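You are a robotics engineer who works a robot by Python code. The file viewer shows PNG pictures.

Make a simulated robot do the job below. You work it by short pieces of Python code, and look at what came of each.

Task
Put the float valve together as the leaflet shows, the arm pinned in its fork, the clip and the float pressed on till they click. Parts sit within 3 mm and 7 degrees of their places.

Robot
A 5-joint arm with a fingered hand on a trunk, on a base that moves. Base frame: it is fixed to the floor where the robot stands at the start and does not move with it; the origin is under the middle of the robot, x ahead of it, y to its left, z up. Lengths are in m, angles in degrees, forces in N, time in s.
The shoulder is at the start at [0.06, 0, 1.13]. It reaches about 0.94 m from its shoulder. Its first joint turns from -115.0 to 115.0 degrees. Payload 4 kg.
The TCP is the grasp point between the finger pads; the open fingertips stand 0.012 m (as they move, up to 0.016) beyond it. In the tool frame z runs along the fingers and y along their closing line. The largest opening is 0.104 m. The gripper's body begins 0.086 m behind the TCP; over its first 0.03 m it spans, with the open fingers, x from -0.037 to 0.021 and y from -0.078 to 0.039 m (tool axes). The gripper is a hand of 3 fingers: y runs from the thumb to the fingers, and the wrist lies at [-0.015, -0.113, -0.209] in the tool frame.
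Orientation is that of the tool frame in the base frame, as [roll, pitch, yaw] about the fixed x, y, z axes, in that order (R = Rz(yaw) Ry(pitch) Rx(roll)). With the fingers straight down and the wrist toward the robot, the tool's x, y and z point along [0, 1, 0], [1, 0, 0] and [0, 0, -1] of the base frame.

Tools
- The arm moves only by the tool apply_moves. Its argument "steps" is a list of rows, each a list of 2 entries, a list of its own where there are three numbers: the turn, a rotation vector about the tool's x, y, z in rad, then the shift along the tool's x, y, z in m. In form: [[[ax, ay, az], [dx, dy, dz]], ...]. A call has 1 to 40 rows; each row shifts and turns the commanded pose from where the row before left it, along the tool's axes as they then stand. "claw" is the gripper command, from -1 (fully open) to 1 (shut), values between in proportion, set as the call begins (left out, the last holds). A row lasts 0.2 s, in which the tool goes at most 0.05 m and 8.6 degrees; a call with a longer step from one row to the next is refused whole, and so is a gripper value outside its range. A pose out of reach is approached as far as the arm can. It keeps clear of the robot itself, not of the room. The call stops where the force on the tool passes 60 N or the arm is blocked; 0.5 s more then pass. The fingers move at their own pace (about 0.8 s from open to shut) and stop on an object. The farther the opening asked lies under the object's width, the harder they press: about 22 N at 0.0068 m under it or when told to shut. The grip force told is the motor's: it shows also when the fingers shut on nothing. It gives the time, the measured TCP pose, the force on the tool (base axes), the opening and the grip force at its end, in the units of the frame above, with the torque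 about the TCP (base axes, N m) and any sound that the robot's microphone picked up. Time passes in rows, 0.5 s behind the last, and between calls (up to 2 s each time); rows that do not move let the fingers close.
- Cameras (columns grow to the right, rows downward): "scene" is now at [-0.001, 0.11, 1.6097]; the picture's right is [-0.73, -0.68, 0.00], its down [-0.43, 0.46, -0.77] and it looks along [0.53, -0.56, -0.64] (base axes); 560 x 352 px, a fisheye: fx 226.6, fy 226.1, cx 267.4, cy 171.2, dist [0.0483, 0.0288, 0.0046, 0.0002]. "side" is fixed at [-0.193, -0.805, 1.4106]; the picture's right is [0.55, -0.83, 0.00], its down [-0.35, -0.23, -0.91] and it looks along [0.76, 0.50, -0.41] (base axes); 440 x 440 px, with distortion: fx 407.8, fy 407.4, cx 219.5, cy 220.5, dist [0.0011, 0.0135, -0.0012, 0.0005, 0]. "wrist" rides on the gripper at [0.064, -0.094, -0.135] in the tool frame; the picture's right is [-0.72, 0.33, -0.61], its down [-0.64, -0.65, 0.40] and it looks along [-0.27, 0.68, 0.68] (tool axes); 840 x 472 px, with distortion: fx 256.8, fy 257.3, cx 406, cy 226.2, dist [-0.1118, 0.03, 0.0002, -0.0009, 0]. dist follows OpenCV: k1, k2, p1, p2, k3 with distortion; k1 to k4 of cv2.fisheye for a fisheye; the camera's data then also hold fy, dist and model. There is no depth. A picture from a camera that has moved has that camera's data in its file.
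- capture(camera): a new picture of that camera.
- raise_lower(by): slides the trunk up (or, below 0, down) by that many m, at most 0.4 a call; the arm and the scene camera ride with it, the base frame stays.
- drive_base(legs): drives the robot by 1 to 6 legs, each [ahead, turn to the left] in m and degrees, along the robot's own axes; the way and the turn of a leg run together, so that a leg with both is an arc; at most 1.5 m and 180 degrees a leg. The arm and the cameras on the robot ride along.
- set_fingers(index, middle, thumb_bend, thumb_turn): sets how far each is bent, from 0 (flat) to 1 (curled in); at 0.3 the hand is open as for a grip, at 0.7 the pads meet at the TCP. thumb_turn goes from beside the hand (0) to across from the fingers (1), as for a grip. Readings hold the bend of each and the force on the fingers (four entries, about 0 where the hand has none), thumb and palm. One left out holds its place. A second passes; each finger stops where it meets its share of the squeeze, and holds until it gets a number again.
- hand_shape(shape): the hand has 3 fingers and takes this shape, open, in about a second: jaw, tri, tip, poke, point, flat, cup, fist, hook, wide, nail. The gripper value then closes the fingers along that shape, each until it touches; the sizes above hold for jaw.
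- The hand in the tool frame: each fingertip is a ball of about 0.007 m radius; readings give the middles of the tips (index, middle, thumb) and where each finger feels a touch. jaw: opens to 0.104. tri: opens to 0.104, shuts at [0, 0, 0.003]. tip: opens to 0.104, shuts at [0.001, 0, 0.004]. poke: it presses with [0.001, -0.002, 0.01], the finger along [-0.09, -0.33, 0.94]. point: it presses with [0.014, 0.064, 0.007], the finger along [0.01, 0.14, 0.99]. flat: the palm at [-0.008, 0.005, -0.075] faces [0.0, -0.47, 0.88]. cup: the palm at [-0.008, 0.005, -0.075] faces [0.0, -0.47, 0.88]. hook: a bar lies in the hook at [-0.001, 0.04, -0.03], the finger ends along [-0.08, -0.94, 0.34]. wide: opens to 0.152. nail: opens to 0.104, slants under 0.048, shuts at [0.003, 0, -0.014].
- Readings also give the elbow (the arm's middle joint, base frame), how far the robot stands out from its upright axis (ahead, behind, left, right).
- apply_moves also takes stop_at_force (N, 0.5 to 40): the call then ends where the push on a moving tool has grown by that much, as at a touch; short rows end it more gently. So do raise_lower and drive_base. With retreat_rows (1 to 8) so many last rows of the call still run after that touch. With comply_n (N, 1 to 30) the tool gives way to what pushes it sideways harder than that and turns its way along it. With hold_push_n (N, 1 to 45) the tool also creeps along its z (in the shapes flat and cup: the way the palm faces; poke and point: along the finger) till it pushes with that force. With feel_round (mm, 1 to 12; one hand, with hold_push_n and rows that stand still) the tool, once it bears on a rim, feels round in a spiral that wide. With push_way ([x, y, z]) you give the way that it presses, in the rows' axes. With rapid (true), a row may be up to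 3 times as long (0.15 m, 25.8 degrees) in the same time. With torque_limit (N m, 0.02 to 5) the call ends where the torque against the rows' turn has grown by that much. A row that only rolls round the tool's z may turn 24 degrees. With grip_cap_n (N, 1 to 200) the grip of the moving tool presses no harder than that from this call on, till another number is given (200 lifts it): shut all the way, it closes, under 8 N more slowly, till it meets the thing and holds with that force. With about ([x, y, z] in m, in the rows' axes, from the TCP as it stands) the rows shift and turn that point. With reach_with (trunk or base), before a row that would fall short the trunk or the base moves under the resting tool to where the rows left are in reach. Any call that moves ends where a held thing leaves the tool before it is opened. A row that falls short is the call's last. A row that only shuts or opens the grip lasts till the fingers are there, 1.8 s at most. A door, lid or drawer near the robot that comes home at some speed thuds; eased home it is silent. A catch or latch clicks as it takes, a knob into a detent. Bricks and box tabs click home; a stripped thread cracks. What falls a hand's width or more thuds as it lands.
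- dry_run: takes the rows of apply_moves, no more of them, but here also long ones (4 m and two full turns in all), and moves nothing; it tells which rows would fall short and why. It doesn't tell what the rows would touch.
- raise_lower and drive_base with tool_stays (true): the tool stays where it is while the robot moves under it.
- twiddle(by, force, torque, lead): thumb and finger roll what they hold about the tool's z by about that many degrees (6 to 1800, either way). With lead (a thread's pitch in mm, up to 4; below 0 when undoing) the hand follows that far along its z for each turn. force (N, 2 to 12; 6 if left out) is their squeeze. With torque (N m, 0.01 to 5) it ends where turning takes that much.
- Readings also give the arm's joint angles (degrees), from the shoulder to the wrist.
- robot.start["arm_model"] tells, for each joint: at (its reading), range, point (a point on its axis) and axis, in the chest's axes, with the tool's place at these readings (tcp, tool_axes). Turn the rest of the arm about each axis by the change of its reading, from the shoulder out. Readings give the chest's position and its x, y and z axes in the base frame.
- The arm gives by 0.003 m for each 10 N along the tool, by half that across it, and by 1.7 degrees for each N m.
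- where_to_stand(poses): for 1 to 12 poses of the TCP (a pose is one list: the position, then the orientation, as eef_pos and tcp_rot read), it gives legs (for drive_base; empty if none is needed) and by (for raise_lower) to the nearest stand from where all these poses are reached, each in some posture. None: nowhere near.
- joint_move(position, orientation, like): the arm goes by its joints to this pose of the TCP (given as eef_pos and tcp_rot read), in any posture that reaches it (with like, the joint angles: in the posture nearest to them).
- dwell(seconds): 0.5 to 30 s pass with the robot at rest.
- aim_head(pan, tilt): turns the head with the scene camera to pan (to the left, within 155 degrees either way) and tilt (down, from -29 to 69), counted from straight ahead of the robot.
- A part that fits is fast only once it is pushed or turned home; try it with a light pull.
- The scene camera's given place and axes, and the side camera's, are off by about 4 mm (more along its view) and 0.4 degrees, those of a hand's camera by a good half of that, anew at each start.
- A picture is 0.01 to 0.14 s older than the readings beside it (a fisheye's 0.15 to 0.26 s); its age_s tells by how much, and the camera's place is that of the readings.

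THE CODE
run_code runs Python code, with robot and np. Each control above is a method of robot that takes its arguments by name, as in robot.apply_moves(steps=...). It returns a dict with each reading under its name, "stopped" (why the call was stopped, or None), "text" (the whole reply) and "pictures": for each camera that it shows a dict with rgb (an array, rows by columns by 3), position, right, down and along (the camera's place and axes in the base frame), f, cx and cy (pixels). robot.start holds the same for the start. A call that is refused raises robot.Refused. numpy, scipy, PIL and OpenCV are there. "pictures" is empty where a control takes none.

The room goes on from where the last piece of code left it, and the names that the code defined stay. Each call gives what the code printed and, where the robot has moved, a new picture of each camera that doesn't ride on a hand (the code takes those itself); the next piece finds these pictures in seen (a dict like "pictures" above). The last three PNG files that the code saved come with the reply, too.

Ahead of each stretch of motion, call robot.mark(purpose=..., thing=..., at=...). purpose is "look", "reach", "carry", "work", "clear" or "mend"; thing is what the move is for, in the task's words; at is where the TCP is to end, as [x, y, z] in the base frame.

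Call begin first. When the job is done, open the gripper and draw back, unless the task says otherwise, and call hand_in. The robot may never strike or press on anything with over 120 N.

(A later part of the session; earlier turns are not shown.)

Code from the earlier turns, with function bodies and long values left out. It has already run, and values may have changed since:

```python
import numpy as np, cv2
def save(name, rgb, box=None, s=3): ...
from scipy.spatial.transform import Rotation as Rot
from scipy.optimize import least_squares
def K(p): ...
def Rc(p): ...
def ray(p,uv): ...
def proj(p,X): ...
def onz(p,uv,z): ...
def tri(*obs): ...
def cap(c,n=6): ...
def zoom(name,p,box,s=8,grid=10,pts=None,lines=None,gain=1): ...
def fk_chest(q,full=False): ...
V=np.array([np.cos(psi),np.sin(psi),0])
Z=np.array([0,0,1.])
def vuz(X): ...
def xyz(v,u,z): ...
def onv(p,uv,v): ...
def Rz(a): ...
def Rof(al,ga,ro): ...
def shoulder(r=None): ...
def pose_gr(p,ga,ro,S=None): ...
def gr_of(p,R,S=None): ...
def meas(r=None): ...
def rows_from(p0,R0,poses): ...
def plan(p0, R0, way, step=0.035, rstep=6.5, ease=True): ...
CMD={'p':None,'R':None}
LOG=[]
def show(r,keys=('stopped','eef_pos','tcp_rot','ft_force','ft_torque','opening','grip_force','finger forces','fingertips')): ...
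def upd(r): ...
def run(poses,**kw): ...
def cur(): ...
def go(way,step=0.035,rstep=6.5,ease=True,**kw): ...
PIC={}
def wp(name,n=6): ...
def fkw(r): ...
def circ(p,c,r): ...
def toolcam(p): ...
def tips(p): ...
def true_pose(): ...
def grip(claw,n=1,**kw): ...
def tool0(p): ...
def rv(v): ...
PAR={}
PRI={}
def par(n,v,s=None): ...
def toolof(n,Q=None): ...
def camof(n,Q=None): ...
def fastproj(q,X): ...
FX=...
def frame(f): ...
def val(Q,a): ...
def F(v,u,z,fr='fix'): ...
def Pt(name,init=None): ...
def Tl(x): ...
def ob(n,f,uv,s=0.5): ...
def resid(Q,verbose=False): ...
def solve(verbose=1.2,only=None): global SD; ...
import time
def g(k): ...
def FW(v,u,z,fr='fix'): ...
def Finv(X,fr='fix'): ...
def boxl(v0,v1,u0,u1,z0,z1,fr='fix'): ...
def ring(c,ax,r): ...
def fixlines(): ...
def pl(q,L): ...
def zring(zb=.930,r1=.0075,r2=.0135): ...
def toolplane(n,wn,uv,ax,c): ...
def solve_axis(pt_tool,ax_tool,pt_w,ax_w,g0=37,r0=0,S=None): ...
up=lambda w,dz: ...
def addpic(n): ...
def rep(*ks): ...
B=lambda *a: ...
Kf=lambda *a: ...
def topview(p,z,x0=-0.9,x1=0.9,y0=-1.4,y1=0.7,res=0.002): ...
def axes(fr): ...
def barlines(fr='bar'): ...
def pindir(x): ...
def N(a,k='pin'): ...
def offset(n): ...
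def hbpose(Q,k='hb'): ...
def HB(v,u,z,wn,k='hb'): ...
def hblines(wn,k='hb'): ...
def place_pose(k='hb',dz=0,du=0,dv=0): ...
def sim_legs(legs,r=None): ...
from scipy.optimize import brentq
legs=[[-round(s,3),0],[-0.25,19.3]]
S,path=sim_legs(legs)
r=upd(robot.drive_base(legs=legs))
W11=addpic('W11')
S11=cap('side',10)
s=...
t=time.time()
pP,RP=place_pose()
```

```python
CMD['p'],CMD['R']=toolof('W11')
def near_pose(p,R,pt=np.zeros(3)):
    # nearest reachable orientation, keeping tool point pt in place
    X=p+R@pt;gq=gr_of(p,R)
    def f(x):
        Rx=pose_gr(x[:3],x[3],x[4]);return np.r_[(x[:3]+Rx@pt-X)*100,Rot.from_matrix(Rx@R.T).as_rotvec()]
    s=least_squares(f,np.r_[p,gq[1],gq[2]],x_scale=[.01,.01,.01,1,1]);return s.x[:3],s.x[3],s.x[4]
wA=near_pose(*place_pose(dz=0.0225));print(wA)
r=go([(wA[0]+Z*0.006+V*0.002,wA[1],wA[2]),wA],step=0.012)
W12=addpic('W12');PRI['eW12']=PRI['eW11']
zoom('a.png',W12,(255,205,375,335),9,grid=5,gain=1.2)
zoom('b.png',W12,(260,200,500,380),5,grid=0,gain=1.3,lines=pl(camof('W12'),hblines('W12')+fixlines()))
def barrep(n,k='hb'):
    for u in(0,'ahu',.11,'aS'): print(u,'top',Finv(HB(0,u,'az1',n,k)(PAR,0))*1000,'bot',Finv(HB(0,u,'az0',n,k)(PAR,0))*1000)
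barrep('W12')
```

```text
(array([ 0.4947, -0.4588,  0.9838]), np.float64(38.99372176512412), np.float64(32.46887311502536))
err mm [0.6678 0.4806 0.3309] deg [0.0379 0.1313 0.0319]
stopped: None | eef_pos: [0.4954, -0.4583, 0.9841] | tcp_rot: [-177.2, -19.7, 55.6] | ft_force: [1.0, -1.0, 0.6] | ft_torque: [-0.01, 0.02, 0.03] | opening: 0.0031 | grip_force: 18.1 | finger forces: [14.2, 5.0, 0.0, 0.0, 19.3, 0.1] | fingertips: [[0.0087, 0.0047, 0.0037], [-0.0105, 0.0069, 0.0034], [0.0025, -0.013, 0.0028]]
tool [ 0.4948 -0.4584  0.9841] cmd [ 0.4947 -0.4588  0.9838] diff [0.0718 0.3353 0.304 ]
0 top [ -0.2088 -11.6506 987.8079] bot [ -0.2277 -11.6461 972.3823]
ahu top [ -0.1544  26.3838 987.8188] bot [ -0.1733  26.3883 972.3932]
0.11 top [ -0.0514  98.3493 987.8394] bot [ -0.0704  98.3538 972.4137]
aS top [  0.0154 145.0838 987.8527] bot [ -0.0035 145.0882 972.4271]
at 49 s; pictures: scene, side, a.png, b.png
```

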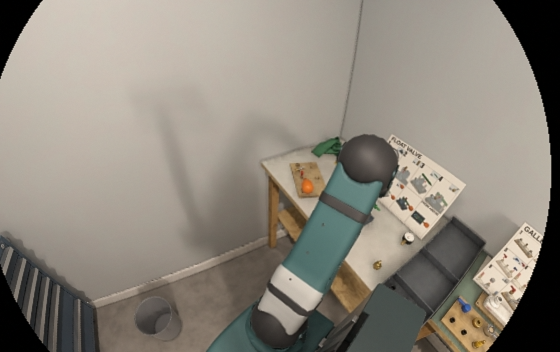

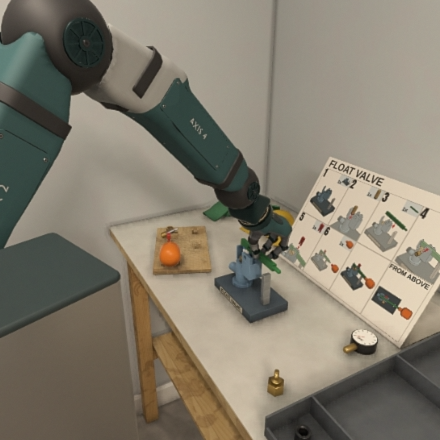

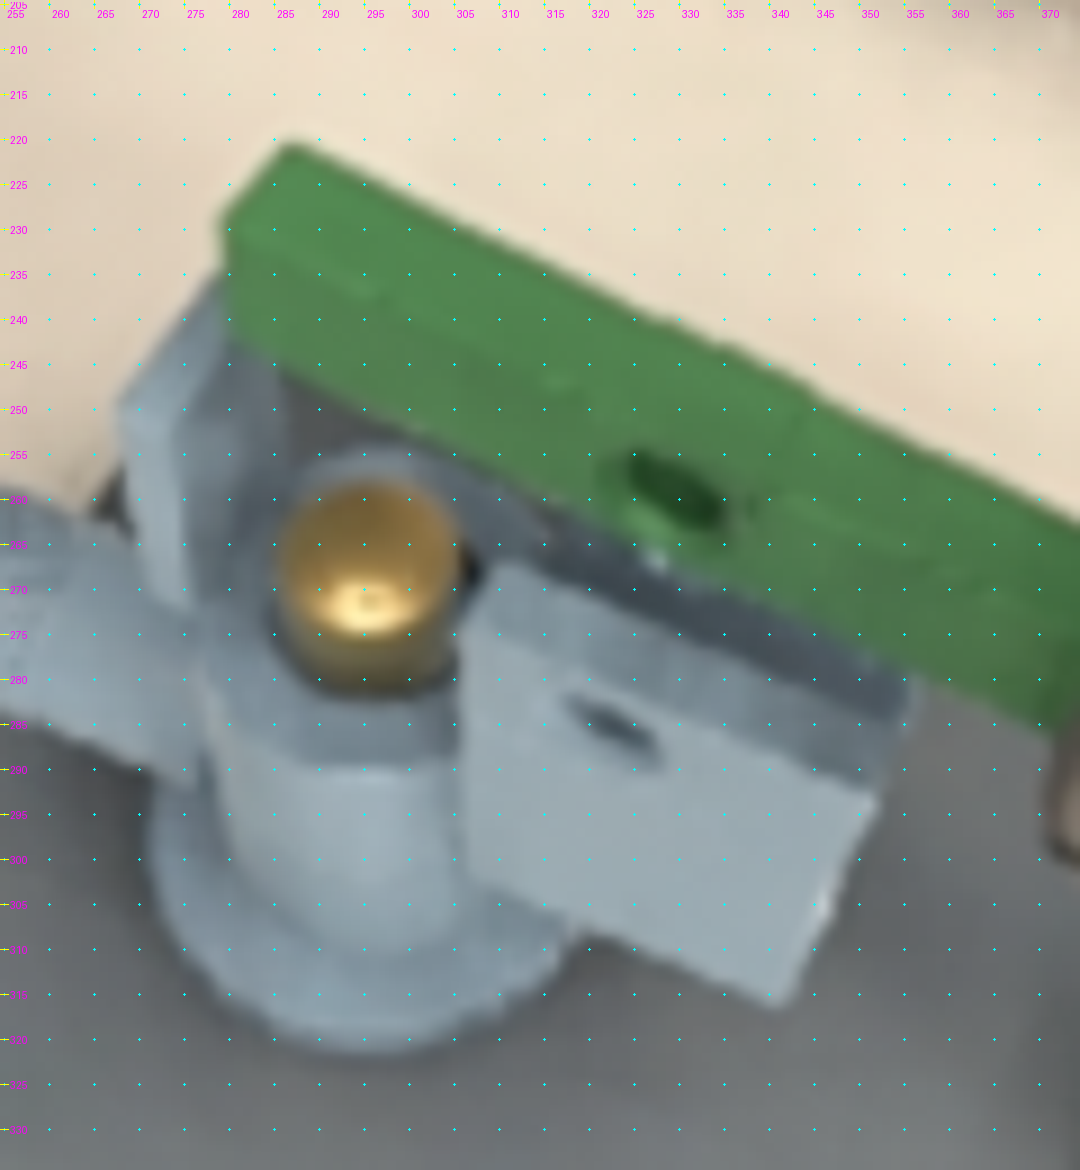

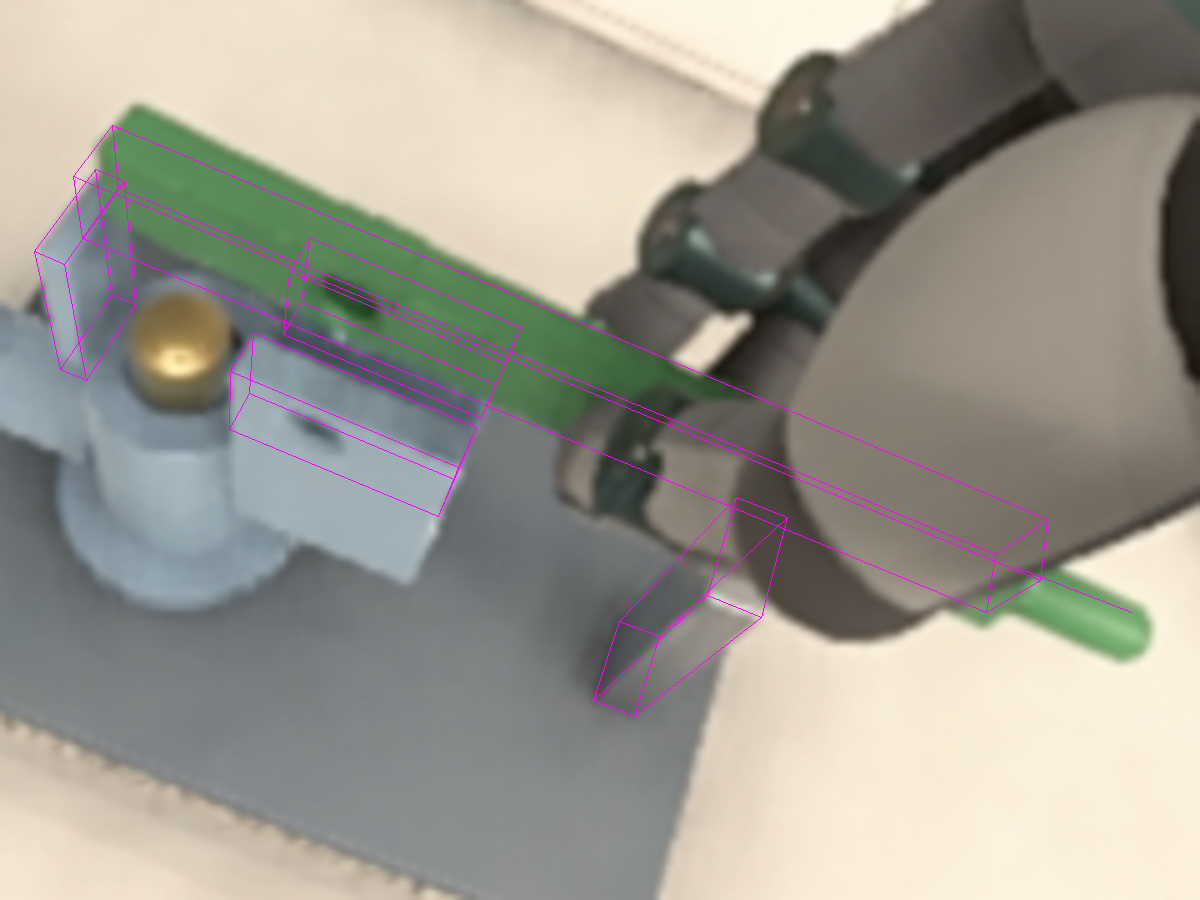

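```python
zoom('c.png',W12,(435,295,505,345),12,grid=5,gain=1.2)
S12=cap('side',10);PIC['S12']=S12
par('hb2',PAR['hb'],[.002,.003,.001,.04,.025,.1])
for a,uv,s in [(('-at',0,'az1'),(278.7,229),.5),(('at',0,'az1'),(286.5,219.8),.5),(('-at',0,'az0'),(280,242),.6),(('-at','ahu','ahz'),(329,259.8),.6),(('-at','aL','az0'),(456.5,325),.7),((0,'aS','asz'),(486,326),1)]: ob('W12',HB(*a,'W12','hb2'),uv,s)
for a,uv,s in [(('-sw','s0','zs'),(267.2,249.3),.5),(('-sw','s1','zs'),(273.3,252),.7),(('-c1','cu0','zc'),(310,266.5),.6),(('-c2','cu0','zc'),(305.5,273.7),.7),(('-c2','cu1','zc'),(352,293),.5),(('-c1','cu1','zc'),(354.8,285),.6),(('-c2','hu','hz'),(321.5,286),1),(('-pw','p0','zp'),(401.5,318.5),1)]: ob('W12',F(*a),uv,s)
solve(verbose=2,only=['hb2','eW12']);rep('hb','hb2','eW12');barrep('W12','hb2')
zoom('a.png',S12,(225,215,305,295),13,grid=5,gain=1.4,lines=pl(camof('S12'),hblines('W12','hb2')))
zoom('b.png',W12,(260,200,500,380),5,grid=0,gain=1.3,lines=pl(camof('W12'),hblines('W12','hb2')+fixlines()))
```

```text
cost 95.89505375525722 606
Traceback (most recent call last):
  File "code39", line 7, in <module>
    solve(verbose=2,only=['hb2','eW12']);rep('hb','hb2','eW12');barrep('W12','hb2')
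                                         ~~~^^^^^^^^^^^^^^^^^^^
  File "code19", line 9, in rep
    print('; '.join(f'{k} {np.round(PAR[k]*1000,1)}±{np.round(SD[k]*1000,1)}' for k in ks))
          ~~~~~~~~~^^^^^^^^^^^^^^^^^^^^^^^^^^^^^^^^^^^^^^^^^^^^^^^^^^^^^^^^^^^^^^^^^^^^^^^
  File "code19", line 9, in <genexpr>
    print('; '.join(f'{k} {np.round(PAR[k]*1000,1)}±{np.round(SD[k]*1000,1)}' for k in ks))
                                                              ~~^^^
KeyError: 'hb'
at 49 s; pictures: c.png
```

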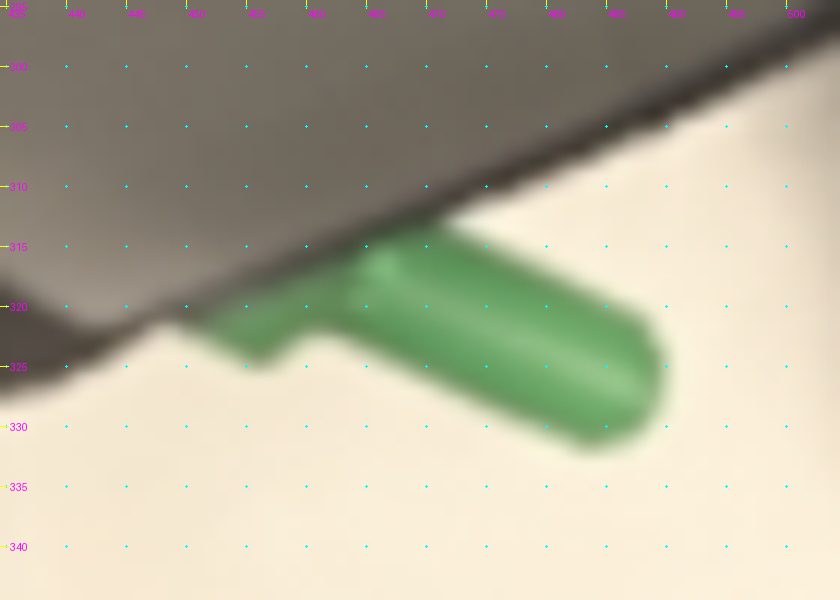

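```python
def rep(*ks):
    print('; '.join(f'{k} {np.round(PAR[k]*1000,1)}'+(f'±{np.round(SD[k]*1000,1)}' if k in SD else '') for k in ks))
rep('hb','hb2','eW12');barrep('W12','hb2')
zoom('a.png',S12,(225,215,305,295),13,grid=5,gain=1.4,lines=pl(camof('S12'),hblines('W12','hb2')))
zoom('b.png',W12,(260,200,500,380),5,grid=0,gain=1.3,lines=pl(camof('W12'),hblines('W12','hb2')+fixlines()))
for l in LOG[-6:]: print(l['time'],l['fingertips'],l['finger forces'])
```

```text
hb [ 2.2 -4.   0.2 42.7 25.6 97.8]; hb2 [ 2.7 -3.5  0.1 25.3  8.3 37.7]±[ 0.4  0.3  0.5 26.3 13.2  7.8]; eW12 [-0.   0.2  0.  -0.1  0.   0.5]±[0.3 0.2 0.4 2.1 2.1 2. ]
0 top [  5.246  -12.2041 986.5011] bot [  4.9516 -11.9333 971.0807]
ahu top [  3.0444  25.76   987.2097] bot [  2.7499  26.0307 971.7892]
0.11 top [ -1.1214  97.5924 988.5503] bot [ -1.4159  97.8631 973.1299]
aS top [ -3.8267 144.2404 989.421 ] bot [ -4.1212 144.5111 974.0005]
37.3 [[0.0057, 0.0266, 0.004], [-0.0101, 0.0269, 0.0046], [-0.0003, -0.0268, 0.0028]] [0.0, 0.0, 0.0, 0.0, 0.0, 0.1]
38.6 [[0.0057, 0.0266, 0.004], [-0.0101, 0.0269, 0.0046], [-0.0003, -0.0268, 0.0028]] [0.0, 0.0, 0.0, 0.0, 0.1, 0.0]
41.5 [[0.0103, 0.0047, 0.0035], [-0.011, 0.007, 0.0035], [0.0009, -0.0136, 0.003]] [13.2, 4.9, 0.0, 0.0, 17.8, 0.0]
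43.9 [[0.0095, 0.0028, 0.0041], [-0.011, 0.007, 0.0035], [0.0005, -0.0144, 0.0037]] [12.8, 5.3, 0.0, 0.1, 18.0, 0.0]
47.5 [[0.0095, 0.0028, 0.0041], [-0.0099, 0.0074, 0.0037], [0.0005, -0.0144, 0.0037]] [12.9, 5.2, 0.0, 0.1, 18.1, 0.0]
49.0 [[0.0087, 0.0047, 0.0037], [-0.0105, 0.0069, 0.0034], [0.0025, -0.013, 0.0028]] [14.2, 5.0, 0.0, 0.0, 19.3, 0.1]
at 49 s; pictures: a.png, b.png
```

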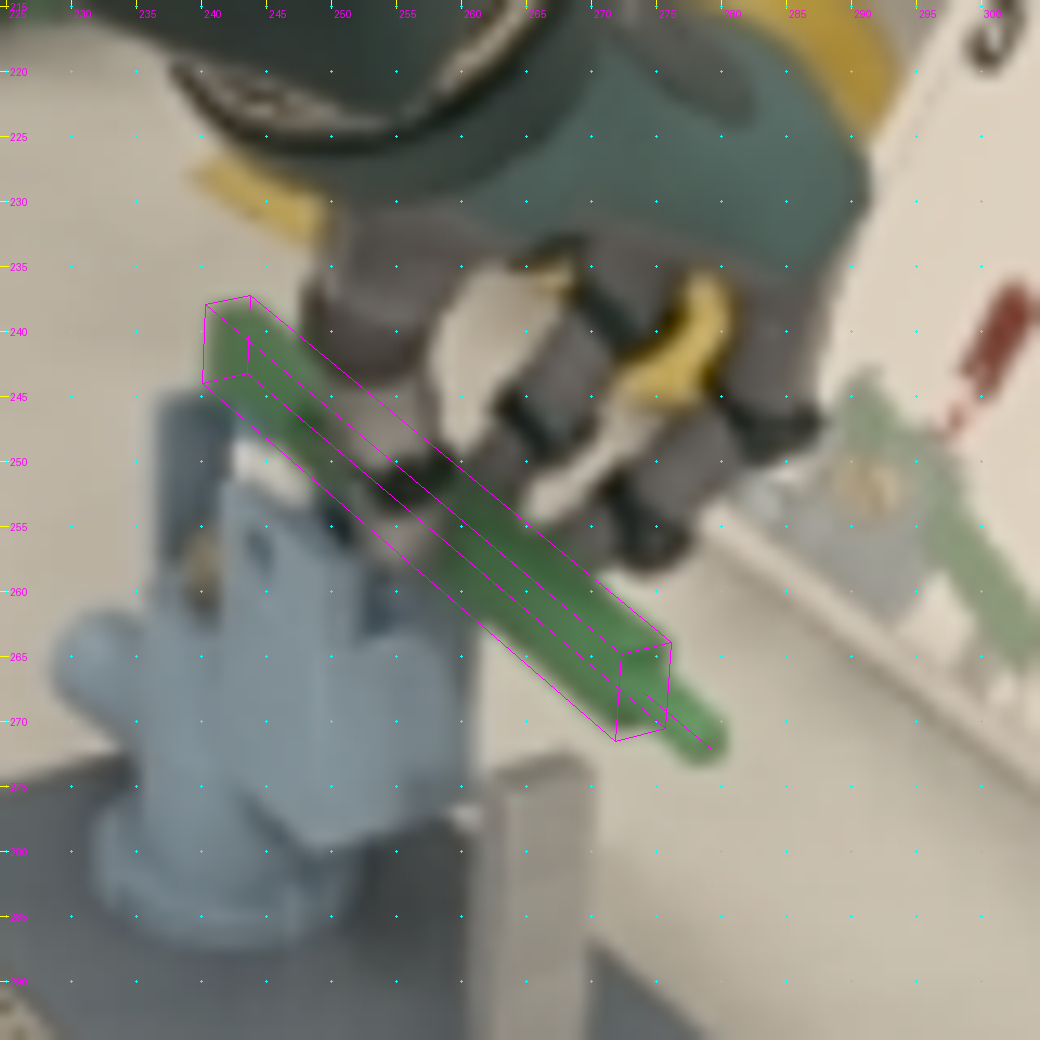

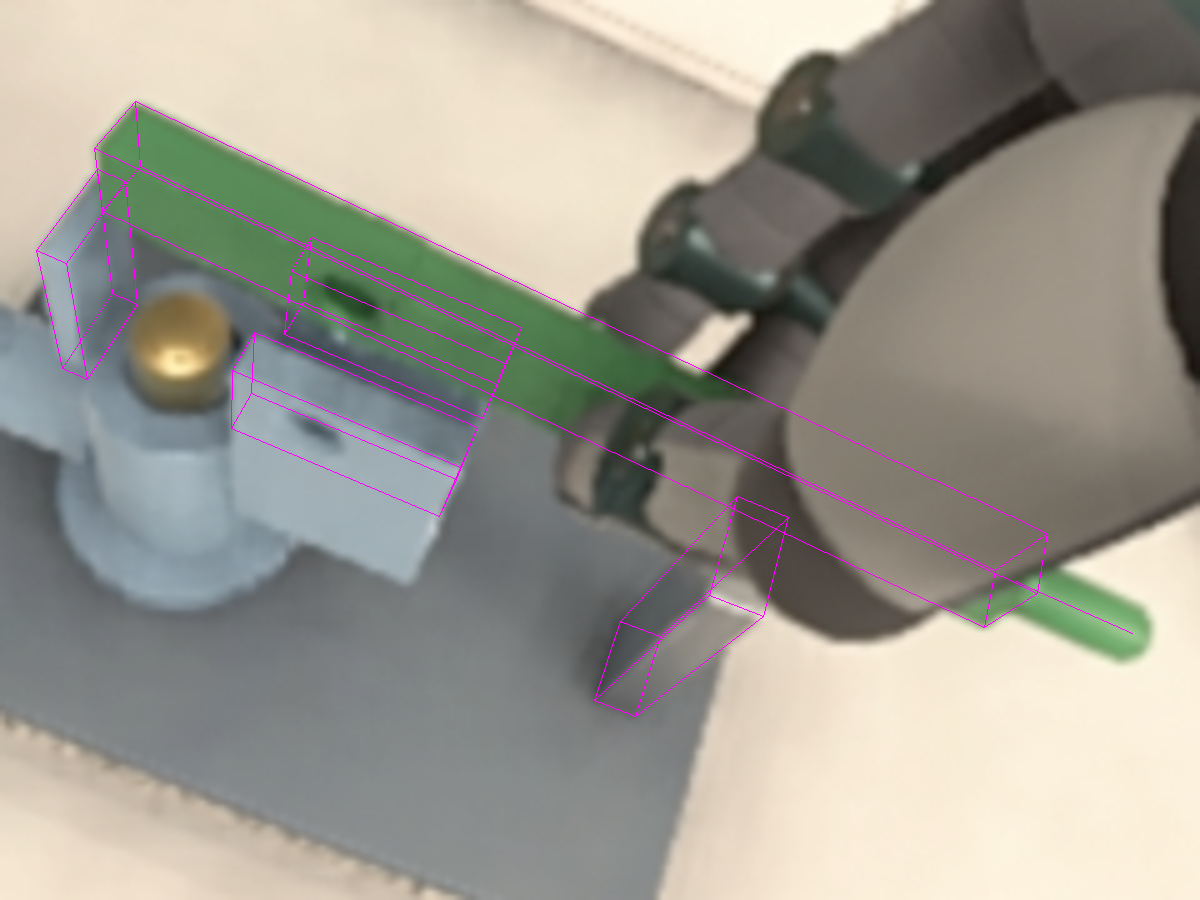

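```python
def bar_target(k,zbot,du=0,dv=0,wts=(1,1,1.5),ub=0.038):
    c,Rb=hbpose(PAR,k);pt=c+Rb@np.array([ub-.082,0,g('az0')-.878]);X=FW(dv,g('hu')-g('ahu')+ub+du,zbot)
    o,M=frame(PAR['fix']);Mr=np.c_[M[:,1],M[:,0],M[:,2]];p,R=cur();gq=gr_of(p,R)
    def f(x):
        Rx=pose_gr(x[:3],x[3],x[4]);return np.r_[(x[:3]+Rx@pt-X)*100,Rot.from_matrix(Mr.T@Rx@Rb).as_rotvec()*np.array(wts)]
    s=least_squares(f,np.r_[p,gq[1],gq[2]],x_scale=[.01,.01,.01,1,1]);print('roll,pitch,yaw err',np.degrees(s.fun[3:]/np.array(wts)))
    return s.x[:3],s.x[3],s.x[4]
off=offset('W12');print(off*1000)
w=bar_target('hb2',g('zc')+0.0025,wts=(.8,1.3,1.5));w=(w[0]-off,w[1],w[2]);print(w)
r=go([w],step=0.002,rstep=1.5,ease=False)
W13=addpic('W13');PRI['eW13']=PRI['eW11']
zoom('a.png',W13,(255,205,375,335),9,grid=5,gain=1.2)
zoom('b.png',W13,(260,200,500,380),5,grid=0,gain=1.3,lines=pl(camof('W13'),hblines('W13','hb2')+fixlines()))
barrep('W13','hb2')
```

```text
[0.06   0.5655 0.3127]
roll,pitch,yaw err [ 1.7136 -1.8101 -1.186 ]
(array([ 0.4931, -0.4584,  0.9829]), np.float64(41.2071865536186), np.float64(29.70977800574975))
err mm [ 1.0938 -0.7474  0.5588] deg [-0.02    0.0758  0.1514]
stopped: None | eef_pos: [0.4942, -0.4591, 0.9835] | tcp_rot: [179.8, -19.0, 58.9] | ft_force: [-0.1, -0.6, -0.2] | ft_torque: [-0.01, 0.01, 0.01] | opening: 0.0038 | grip_force: 18.1 | finger forces: [14.2, 5.2, 0.1, 0.1, 19.5, 0.0] | fingertips: [[0.0087, 0.0047, 0.0037], [-0.0105, 0.0069, 0.0034], [0.0018, -0.0128, 0.0021]]
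tool [ 0.494  -0.4585  0.984 ] cmd [ 0.4931 -0.4584  0.9829] diff [ 0.8781 -0.1572  1.0201]
0 top [  1.3283 -11.5445 984.9671] bot [  1.7825 -11.0274 969.5568]
ahu top [  0.5594  26.4615 986.2197] bot [  1.0136  26.9786 970.8094]
0.11 top [ -0.8954  98.3734 988.5898] bot [ -0.4412  98.8904 973.1795]
aS top [ -1.8402 145.073  990.1289] bot [ -1.386  145.5901 974.7187]
at 50 s; pictures: scene, side, a.png, b.png
```

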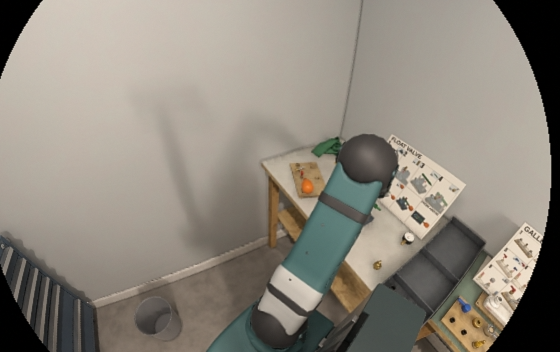

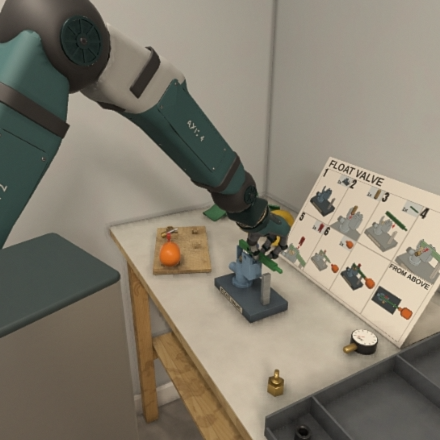

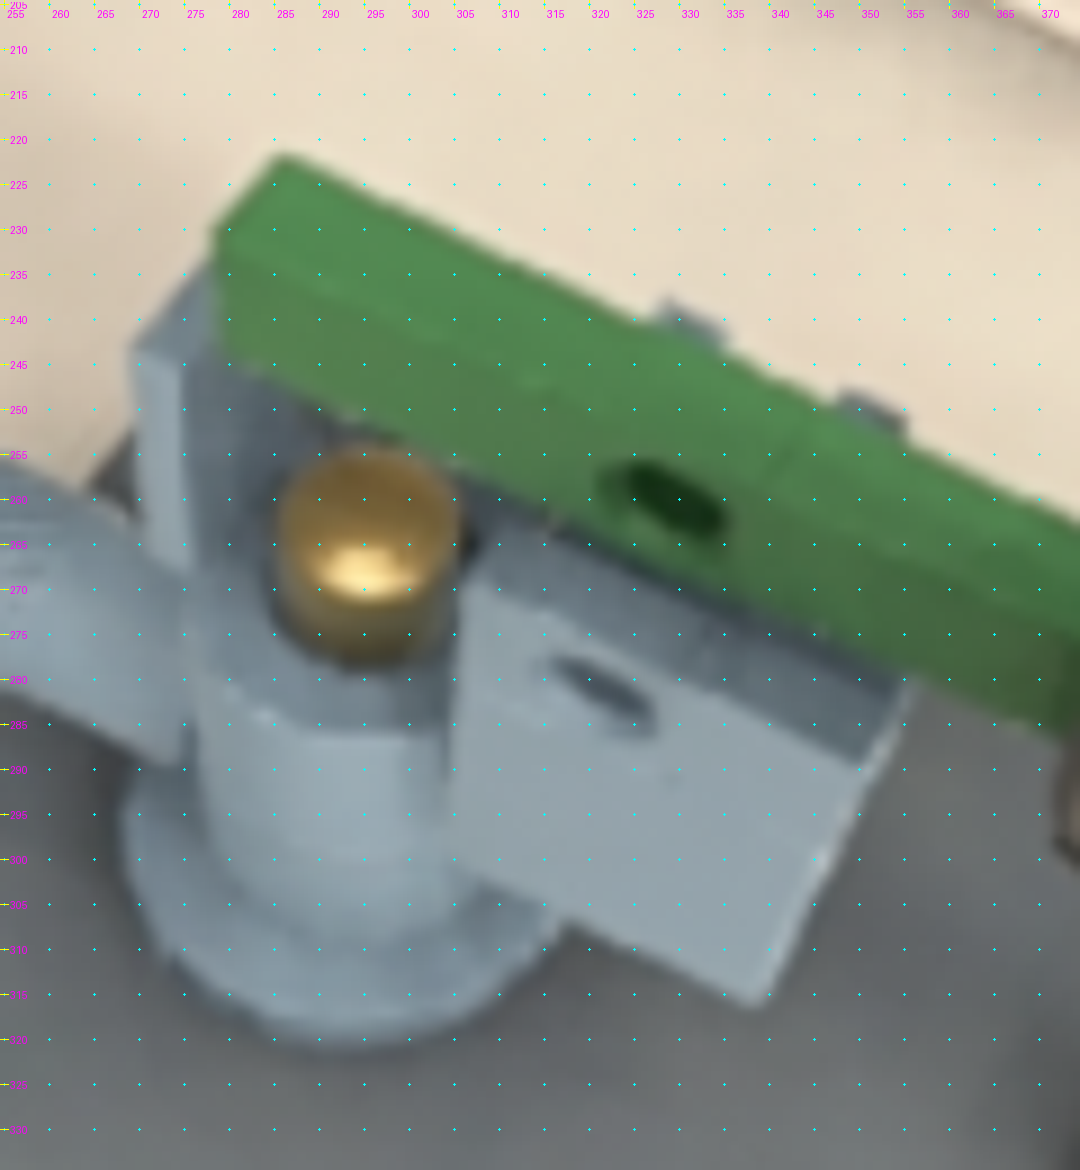

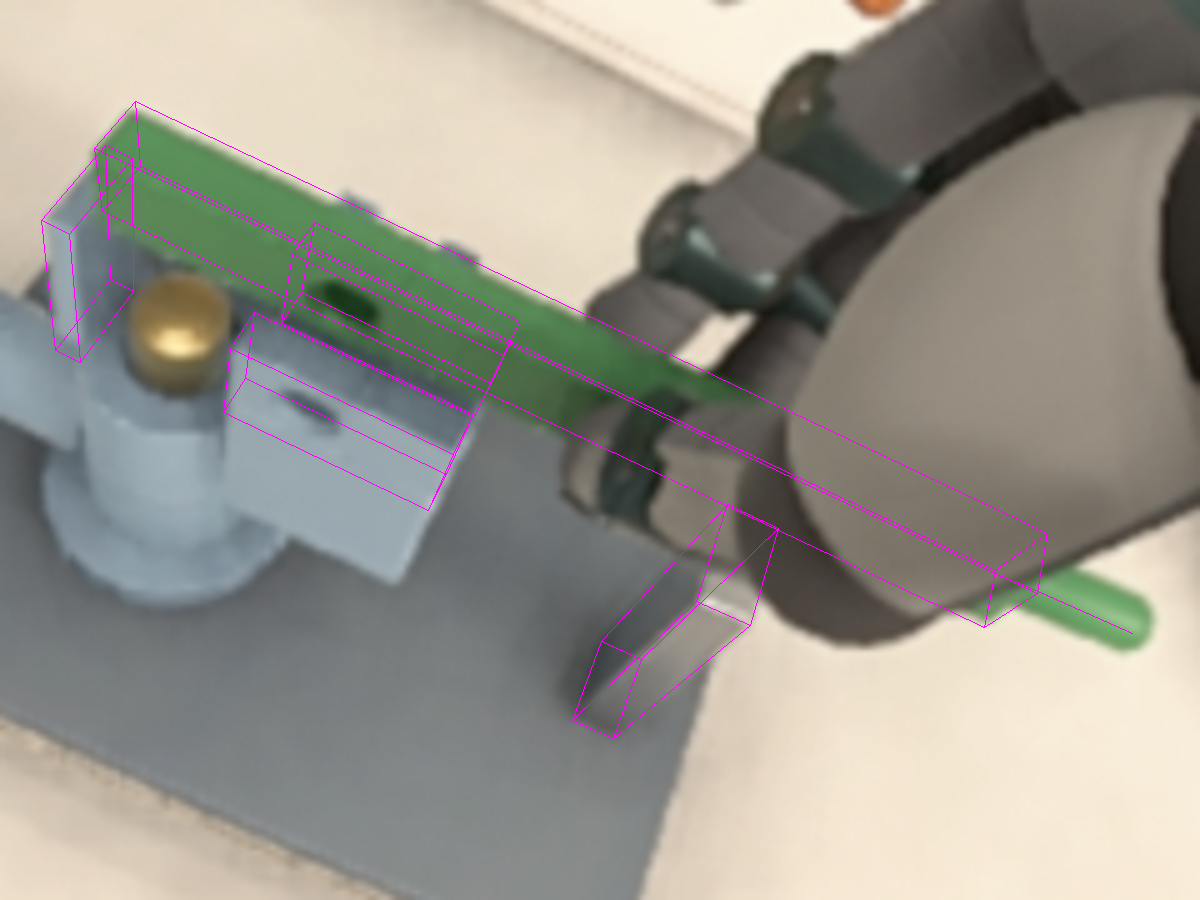

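```python
par('hb3',(PAR['hb']+2*PAR['hb2'])/3,[.002,.003,.0007,.03,.012,.1])
for a,uv,s in [(('-at',0,'az1'),(278,230.3),.5),(('at',0,'az1'),(285.5,221),.5),(('-at',0,'az0'),(279.3,243),.6),(('-at','ahu','ahz'),(328.8,260.8),.6),(('-at','aL','az0'),(456.8,323.7),.8),((0,'aS','asz'),(486.5,324),1)]: ob('W13',HB(*a,'W13','hb3'),uv,s)
for a,uv,s in [(('-sw','s0','zs'),(269,243),.5),(('-sw','s1','zs'),(274.7,245.3),.6),(('-c2','cu0','zc'),(305.7,268.7),.7),(('-c2','cu1','zc'),(350.7,290),.5),(('-c1','cu1','zc'),(355,281),.6),(('-c2','hu','hz'),(321,281.7),1),(('gv','gu0','gz'),(328.3,237.5),.6),(('gv','gu1','gz'),(355.7,251.3),.6)]: ob('W13',F(*a),uv,s)
solve(verbose=2,only=['hb3','eW13']);rep('hb3','eW13');barrep('W13','hb3')
```

```text
cost 101.2161435739252 646
hb3 [ 2.5 -3.3  0.2 27.6  9.6 54.2]±[ 0.3  0.3  0.5 22.5  9.6  6.4]; eW13 [-0.6  0.5  0.1 -0.   0.   0.5]±[0.3 0.2 0.4 2.1 2.1 2. ]
0 top [ -0.6254 -11.5572 985.0642] bot [ -0.137  -11.0621 969.6542]
ahu top [ -0.7457  26.4576 986.2816] bot [ -0.2572  26.9526 970.8717]
0.11 top [ -0.9732  98.3859 988.5853] bot [ -0.4847  98.881  973.1753]
aS top [ -1.1209 145.0962 990.0812] bot [ -0.6325 145.5913 974.6713]
at 50 s; pictures: none, as the robot has not moved
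```

```python
w2=(w[0]+V*0.0003,w[1],w[2])
r=go([up(w2,-0.003),up(w2,-0.024)],step=0.003,ease=False,stop_at_force=2.5)
W14=addpic('W14');PRI['eW14']=PRI['eW11']
zoom('a.png',W14,(255,205,375,335),9,grid=5,gain=1.2)
zoom('b.png',W14,(260,200,500,380),5,grid=0,gain=1.3,lines=pl(camof('W14'),hblines('W14','hb3')+fixlines()))
barrep('W14','hb3')
S14=cap('side',10);PIC['S14']=S14
zoom('c.png',S14,(225,220,305,300),13,grid=5,gain=1.4)
```

```text
err mm [ 1.9292  1.4939 16.9588] deg [ 0.2493  0.1333 -0.0759]
stopped: stopped in row 5: the force on the tool changed by as much as was asked; the commanded pose now lies on the row's line, as far along as the tool got | eef_pos: [0.4953, -0.457, 0.9759] | tcp_rot: [180.0, -19.2, 58.6] | ft_force: [0.2, -0.2, 0.4] | ft_torque: [0.02, -0.01, 0.0] | opening: 0.0038 | grip_force: 17.9 | finger forces: [14.8, 5.0, 0.0, 0.0, 19.5, 0.0] | fingertips: [[0.0088, 0.006, 0.0044], [-0.0103, 0.007, 0.0037], [0.0019, -0.0126, 0.0018]]
tool [ 0.4948 -0.458   0.9762] cmd None diff None
0 top [  0.8858 -12.325  977.3894] bot [  1.325  -11.864  961.9769]
ahu top [  0.641   25.6918 978.5197] bot [  1.0802  26.1529 963.1072]
0.11 top [  0.1778  97.6241 980.6585] bot [  0.617   98.0852 965.246 ]
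aS top [ -0.123  144.337  982.0474] bot [  0.3161 144.7981 966.6349]
at 51 s; pictures: scene, side, a.png, b.png, c.png
```

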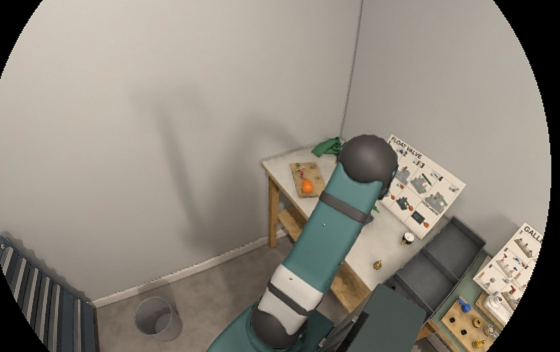

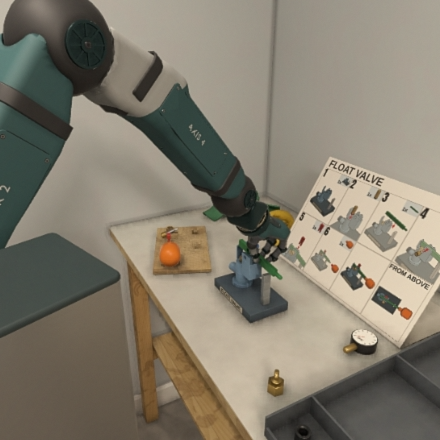

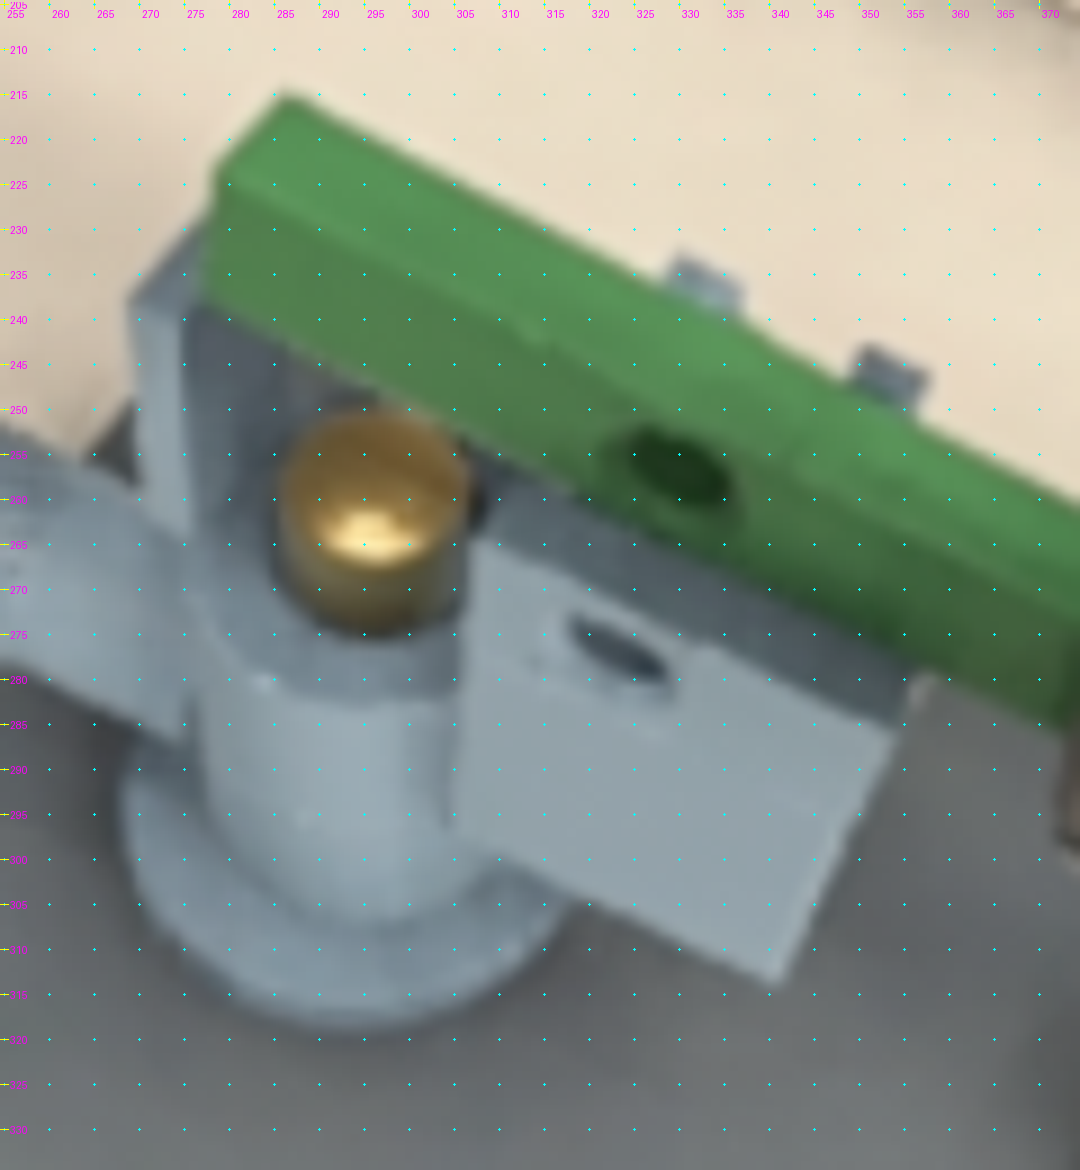

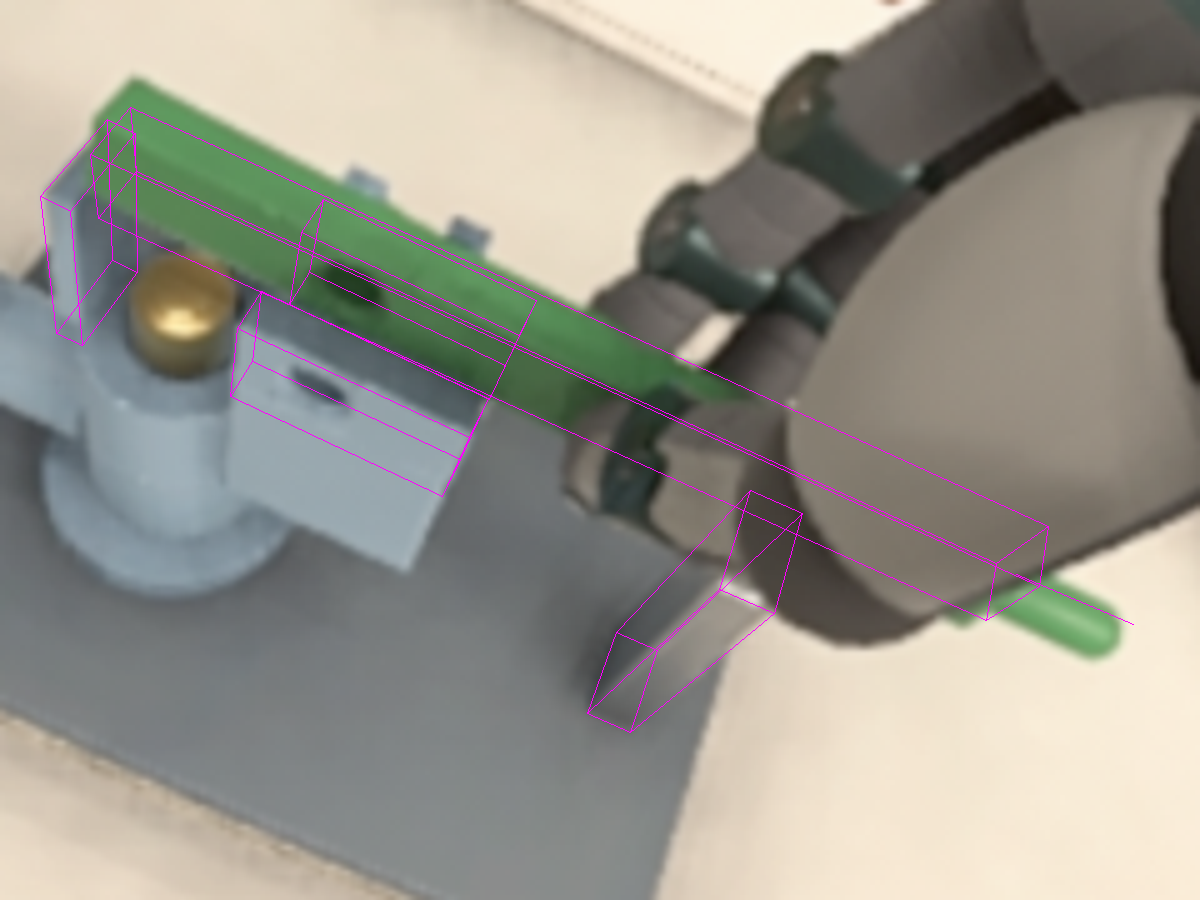

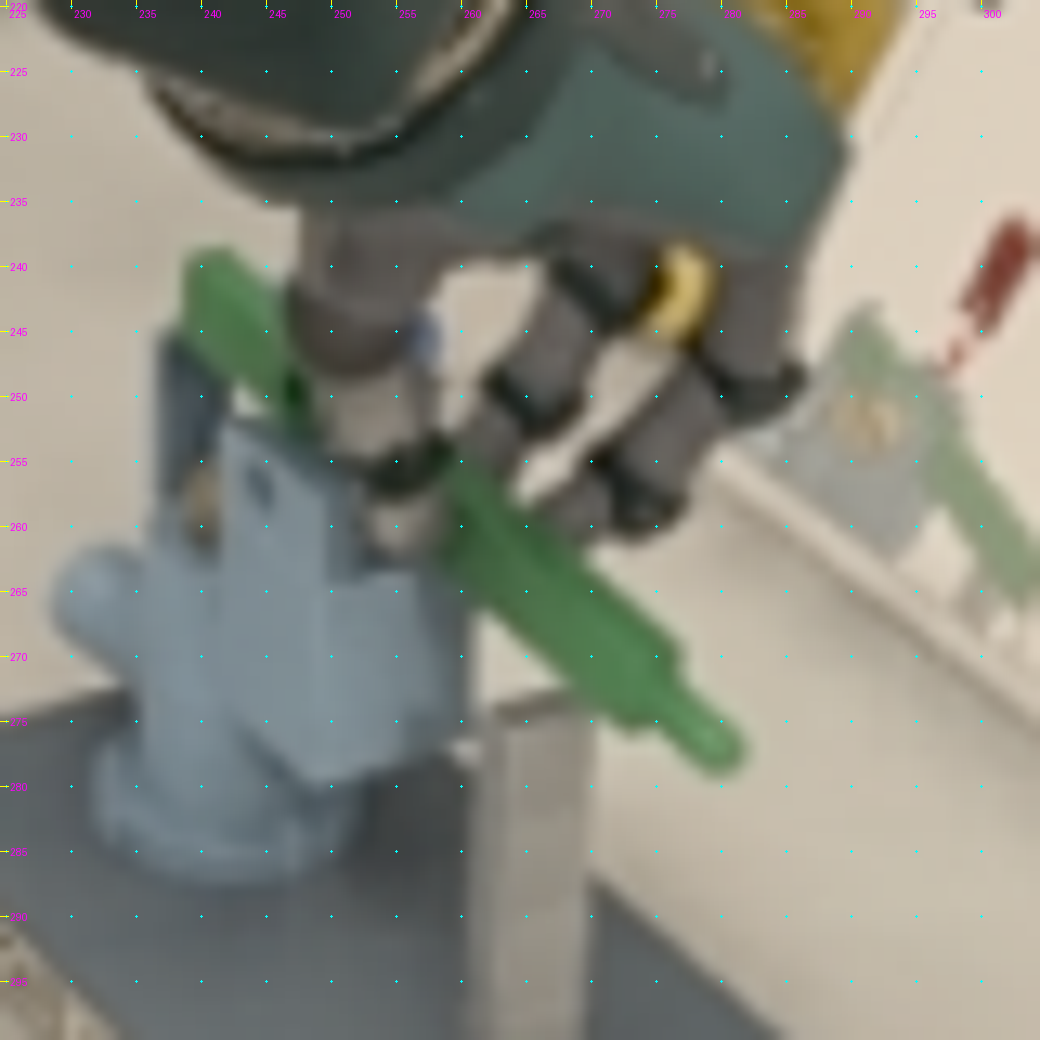

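```python
par('hb4',PAR['hb3'],[.002,.002,.002,.04,.15,.05])
for a,uv,s in [(('-at',0,'az1'),(278.2,223.2),.5),(('at',0,'az1'),(286,214.5),.5),(('-at',0,'az0'),(277.3,238),.6),(('-at','ahu','ahz'),(329.5,257),.6),(('-at','aL','az0'),(452.3,325),.8),((0,'aS','asz'),(479.7,325.5),1)]: ob('W14',HB(*a,'W14','hb4'),uv,s)
for a,uv,s in [((0,'aS','asz'),(280,277),.5),(('-at','ahu','ahz'),(247,249.7),.6),(('-at','aL','az0'),(273,276),.6),((0,0,'az1'),(240.7,238.6),.6)]: ob('S14',HB(*a,'W14','hb4'),uv,s)
for a,uv,s in [(('-sw','s0','zs'),(268.7,237.7),.5),(('-sw','s1','zs'),(275,240.3),.6),(('-c2','cu0','zc'),(306.7,264),.6),(('-c2','cu1','zc'),(354,286),.5),(('-c2','hu','hz'),(322.5,277),1),(('gv','gu0','gz'),(330,232.3),.6),(('gv','gu1','gz'),(358,246),.6)]: ob('W14',F(*a),uv,s)
solve(verbose=1.4,only=['hb4','eW14']);rep('hb3','hb4','eW14');barrep('W14','hb4')
zoom('a.png',W14,(260,208,305,258),24,grid=5,gain=1.3)
zoom('b.png',W14,(260,200,500,380),5,grid=0,gain=1.3,lines=pl(camof('W14'),hblines('W14','hb4')+fixlines()))
zoom('c.png',S14,(225,220,305,300),13,grid=5,gain=1.4,lines=pl(camof('S14'),hblines('W14','hb4')+fixlines()))
```

```text
W4 fix(c1,hu,hz) [-1.5  0.2]
W4 tape [0.6 1.3]
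W1 fix(c2,cu0,zc) [-0.1 -1.5]
W1 fix(-c2,hu,hz) [0.8 1.4]
W8 pin(nt) [1.5 0.3]
W11 fix(-c2,hu,hz) [ 0.7 -1.4]
W11 fix(-bw,u0,zb) [-1.6 -0.3]
cost 109.43106041143699 692
hb3 [ 2.5 -3.3  0.2 27.6  9.6 54.2]; hb4 [  3.2  -2.9   0.5 -31.7  89.4  58.7]±[ 0.2  0.3  0.6 31.2  9.1  6.4]; eW14 [-0.9  0.3  0.1 -0.2  0.3  0.6]±[0.3 0.2 0.4 2.  2.1 2. ]
0 top [  0.4772 -12.0797 984.0418] bot [  0.0388 -12.8727 968.6428]
ahu top [  0.3755  25.9044 982.0887] bot [ -0.0629  25.1114 966.6896]
0.11 top [  0.1831  97.7748 978.3931] bot [ -0.2554  96.9818 962.9941]
aS top [  0.0582 144.4475 975.9932] bot [ -0.3803 143.6545 960.5942]
at 51 s; pictures: a.png, b.png, c.png
```

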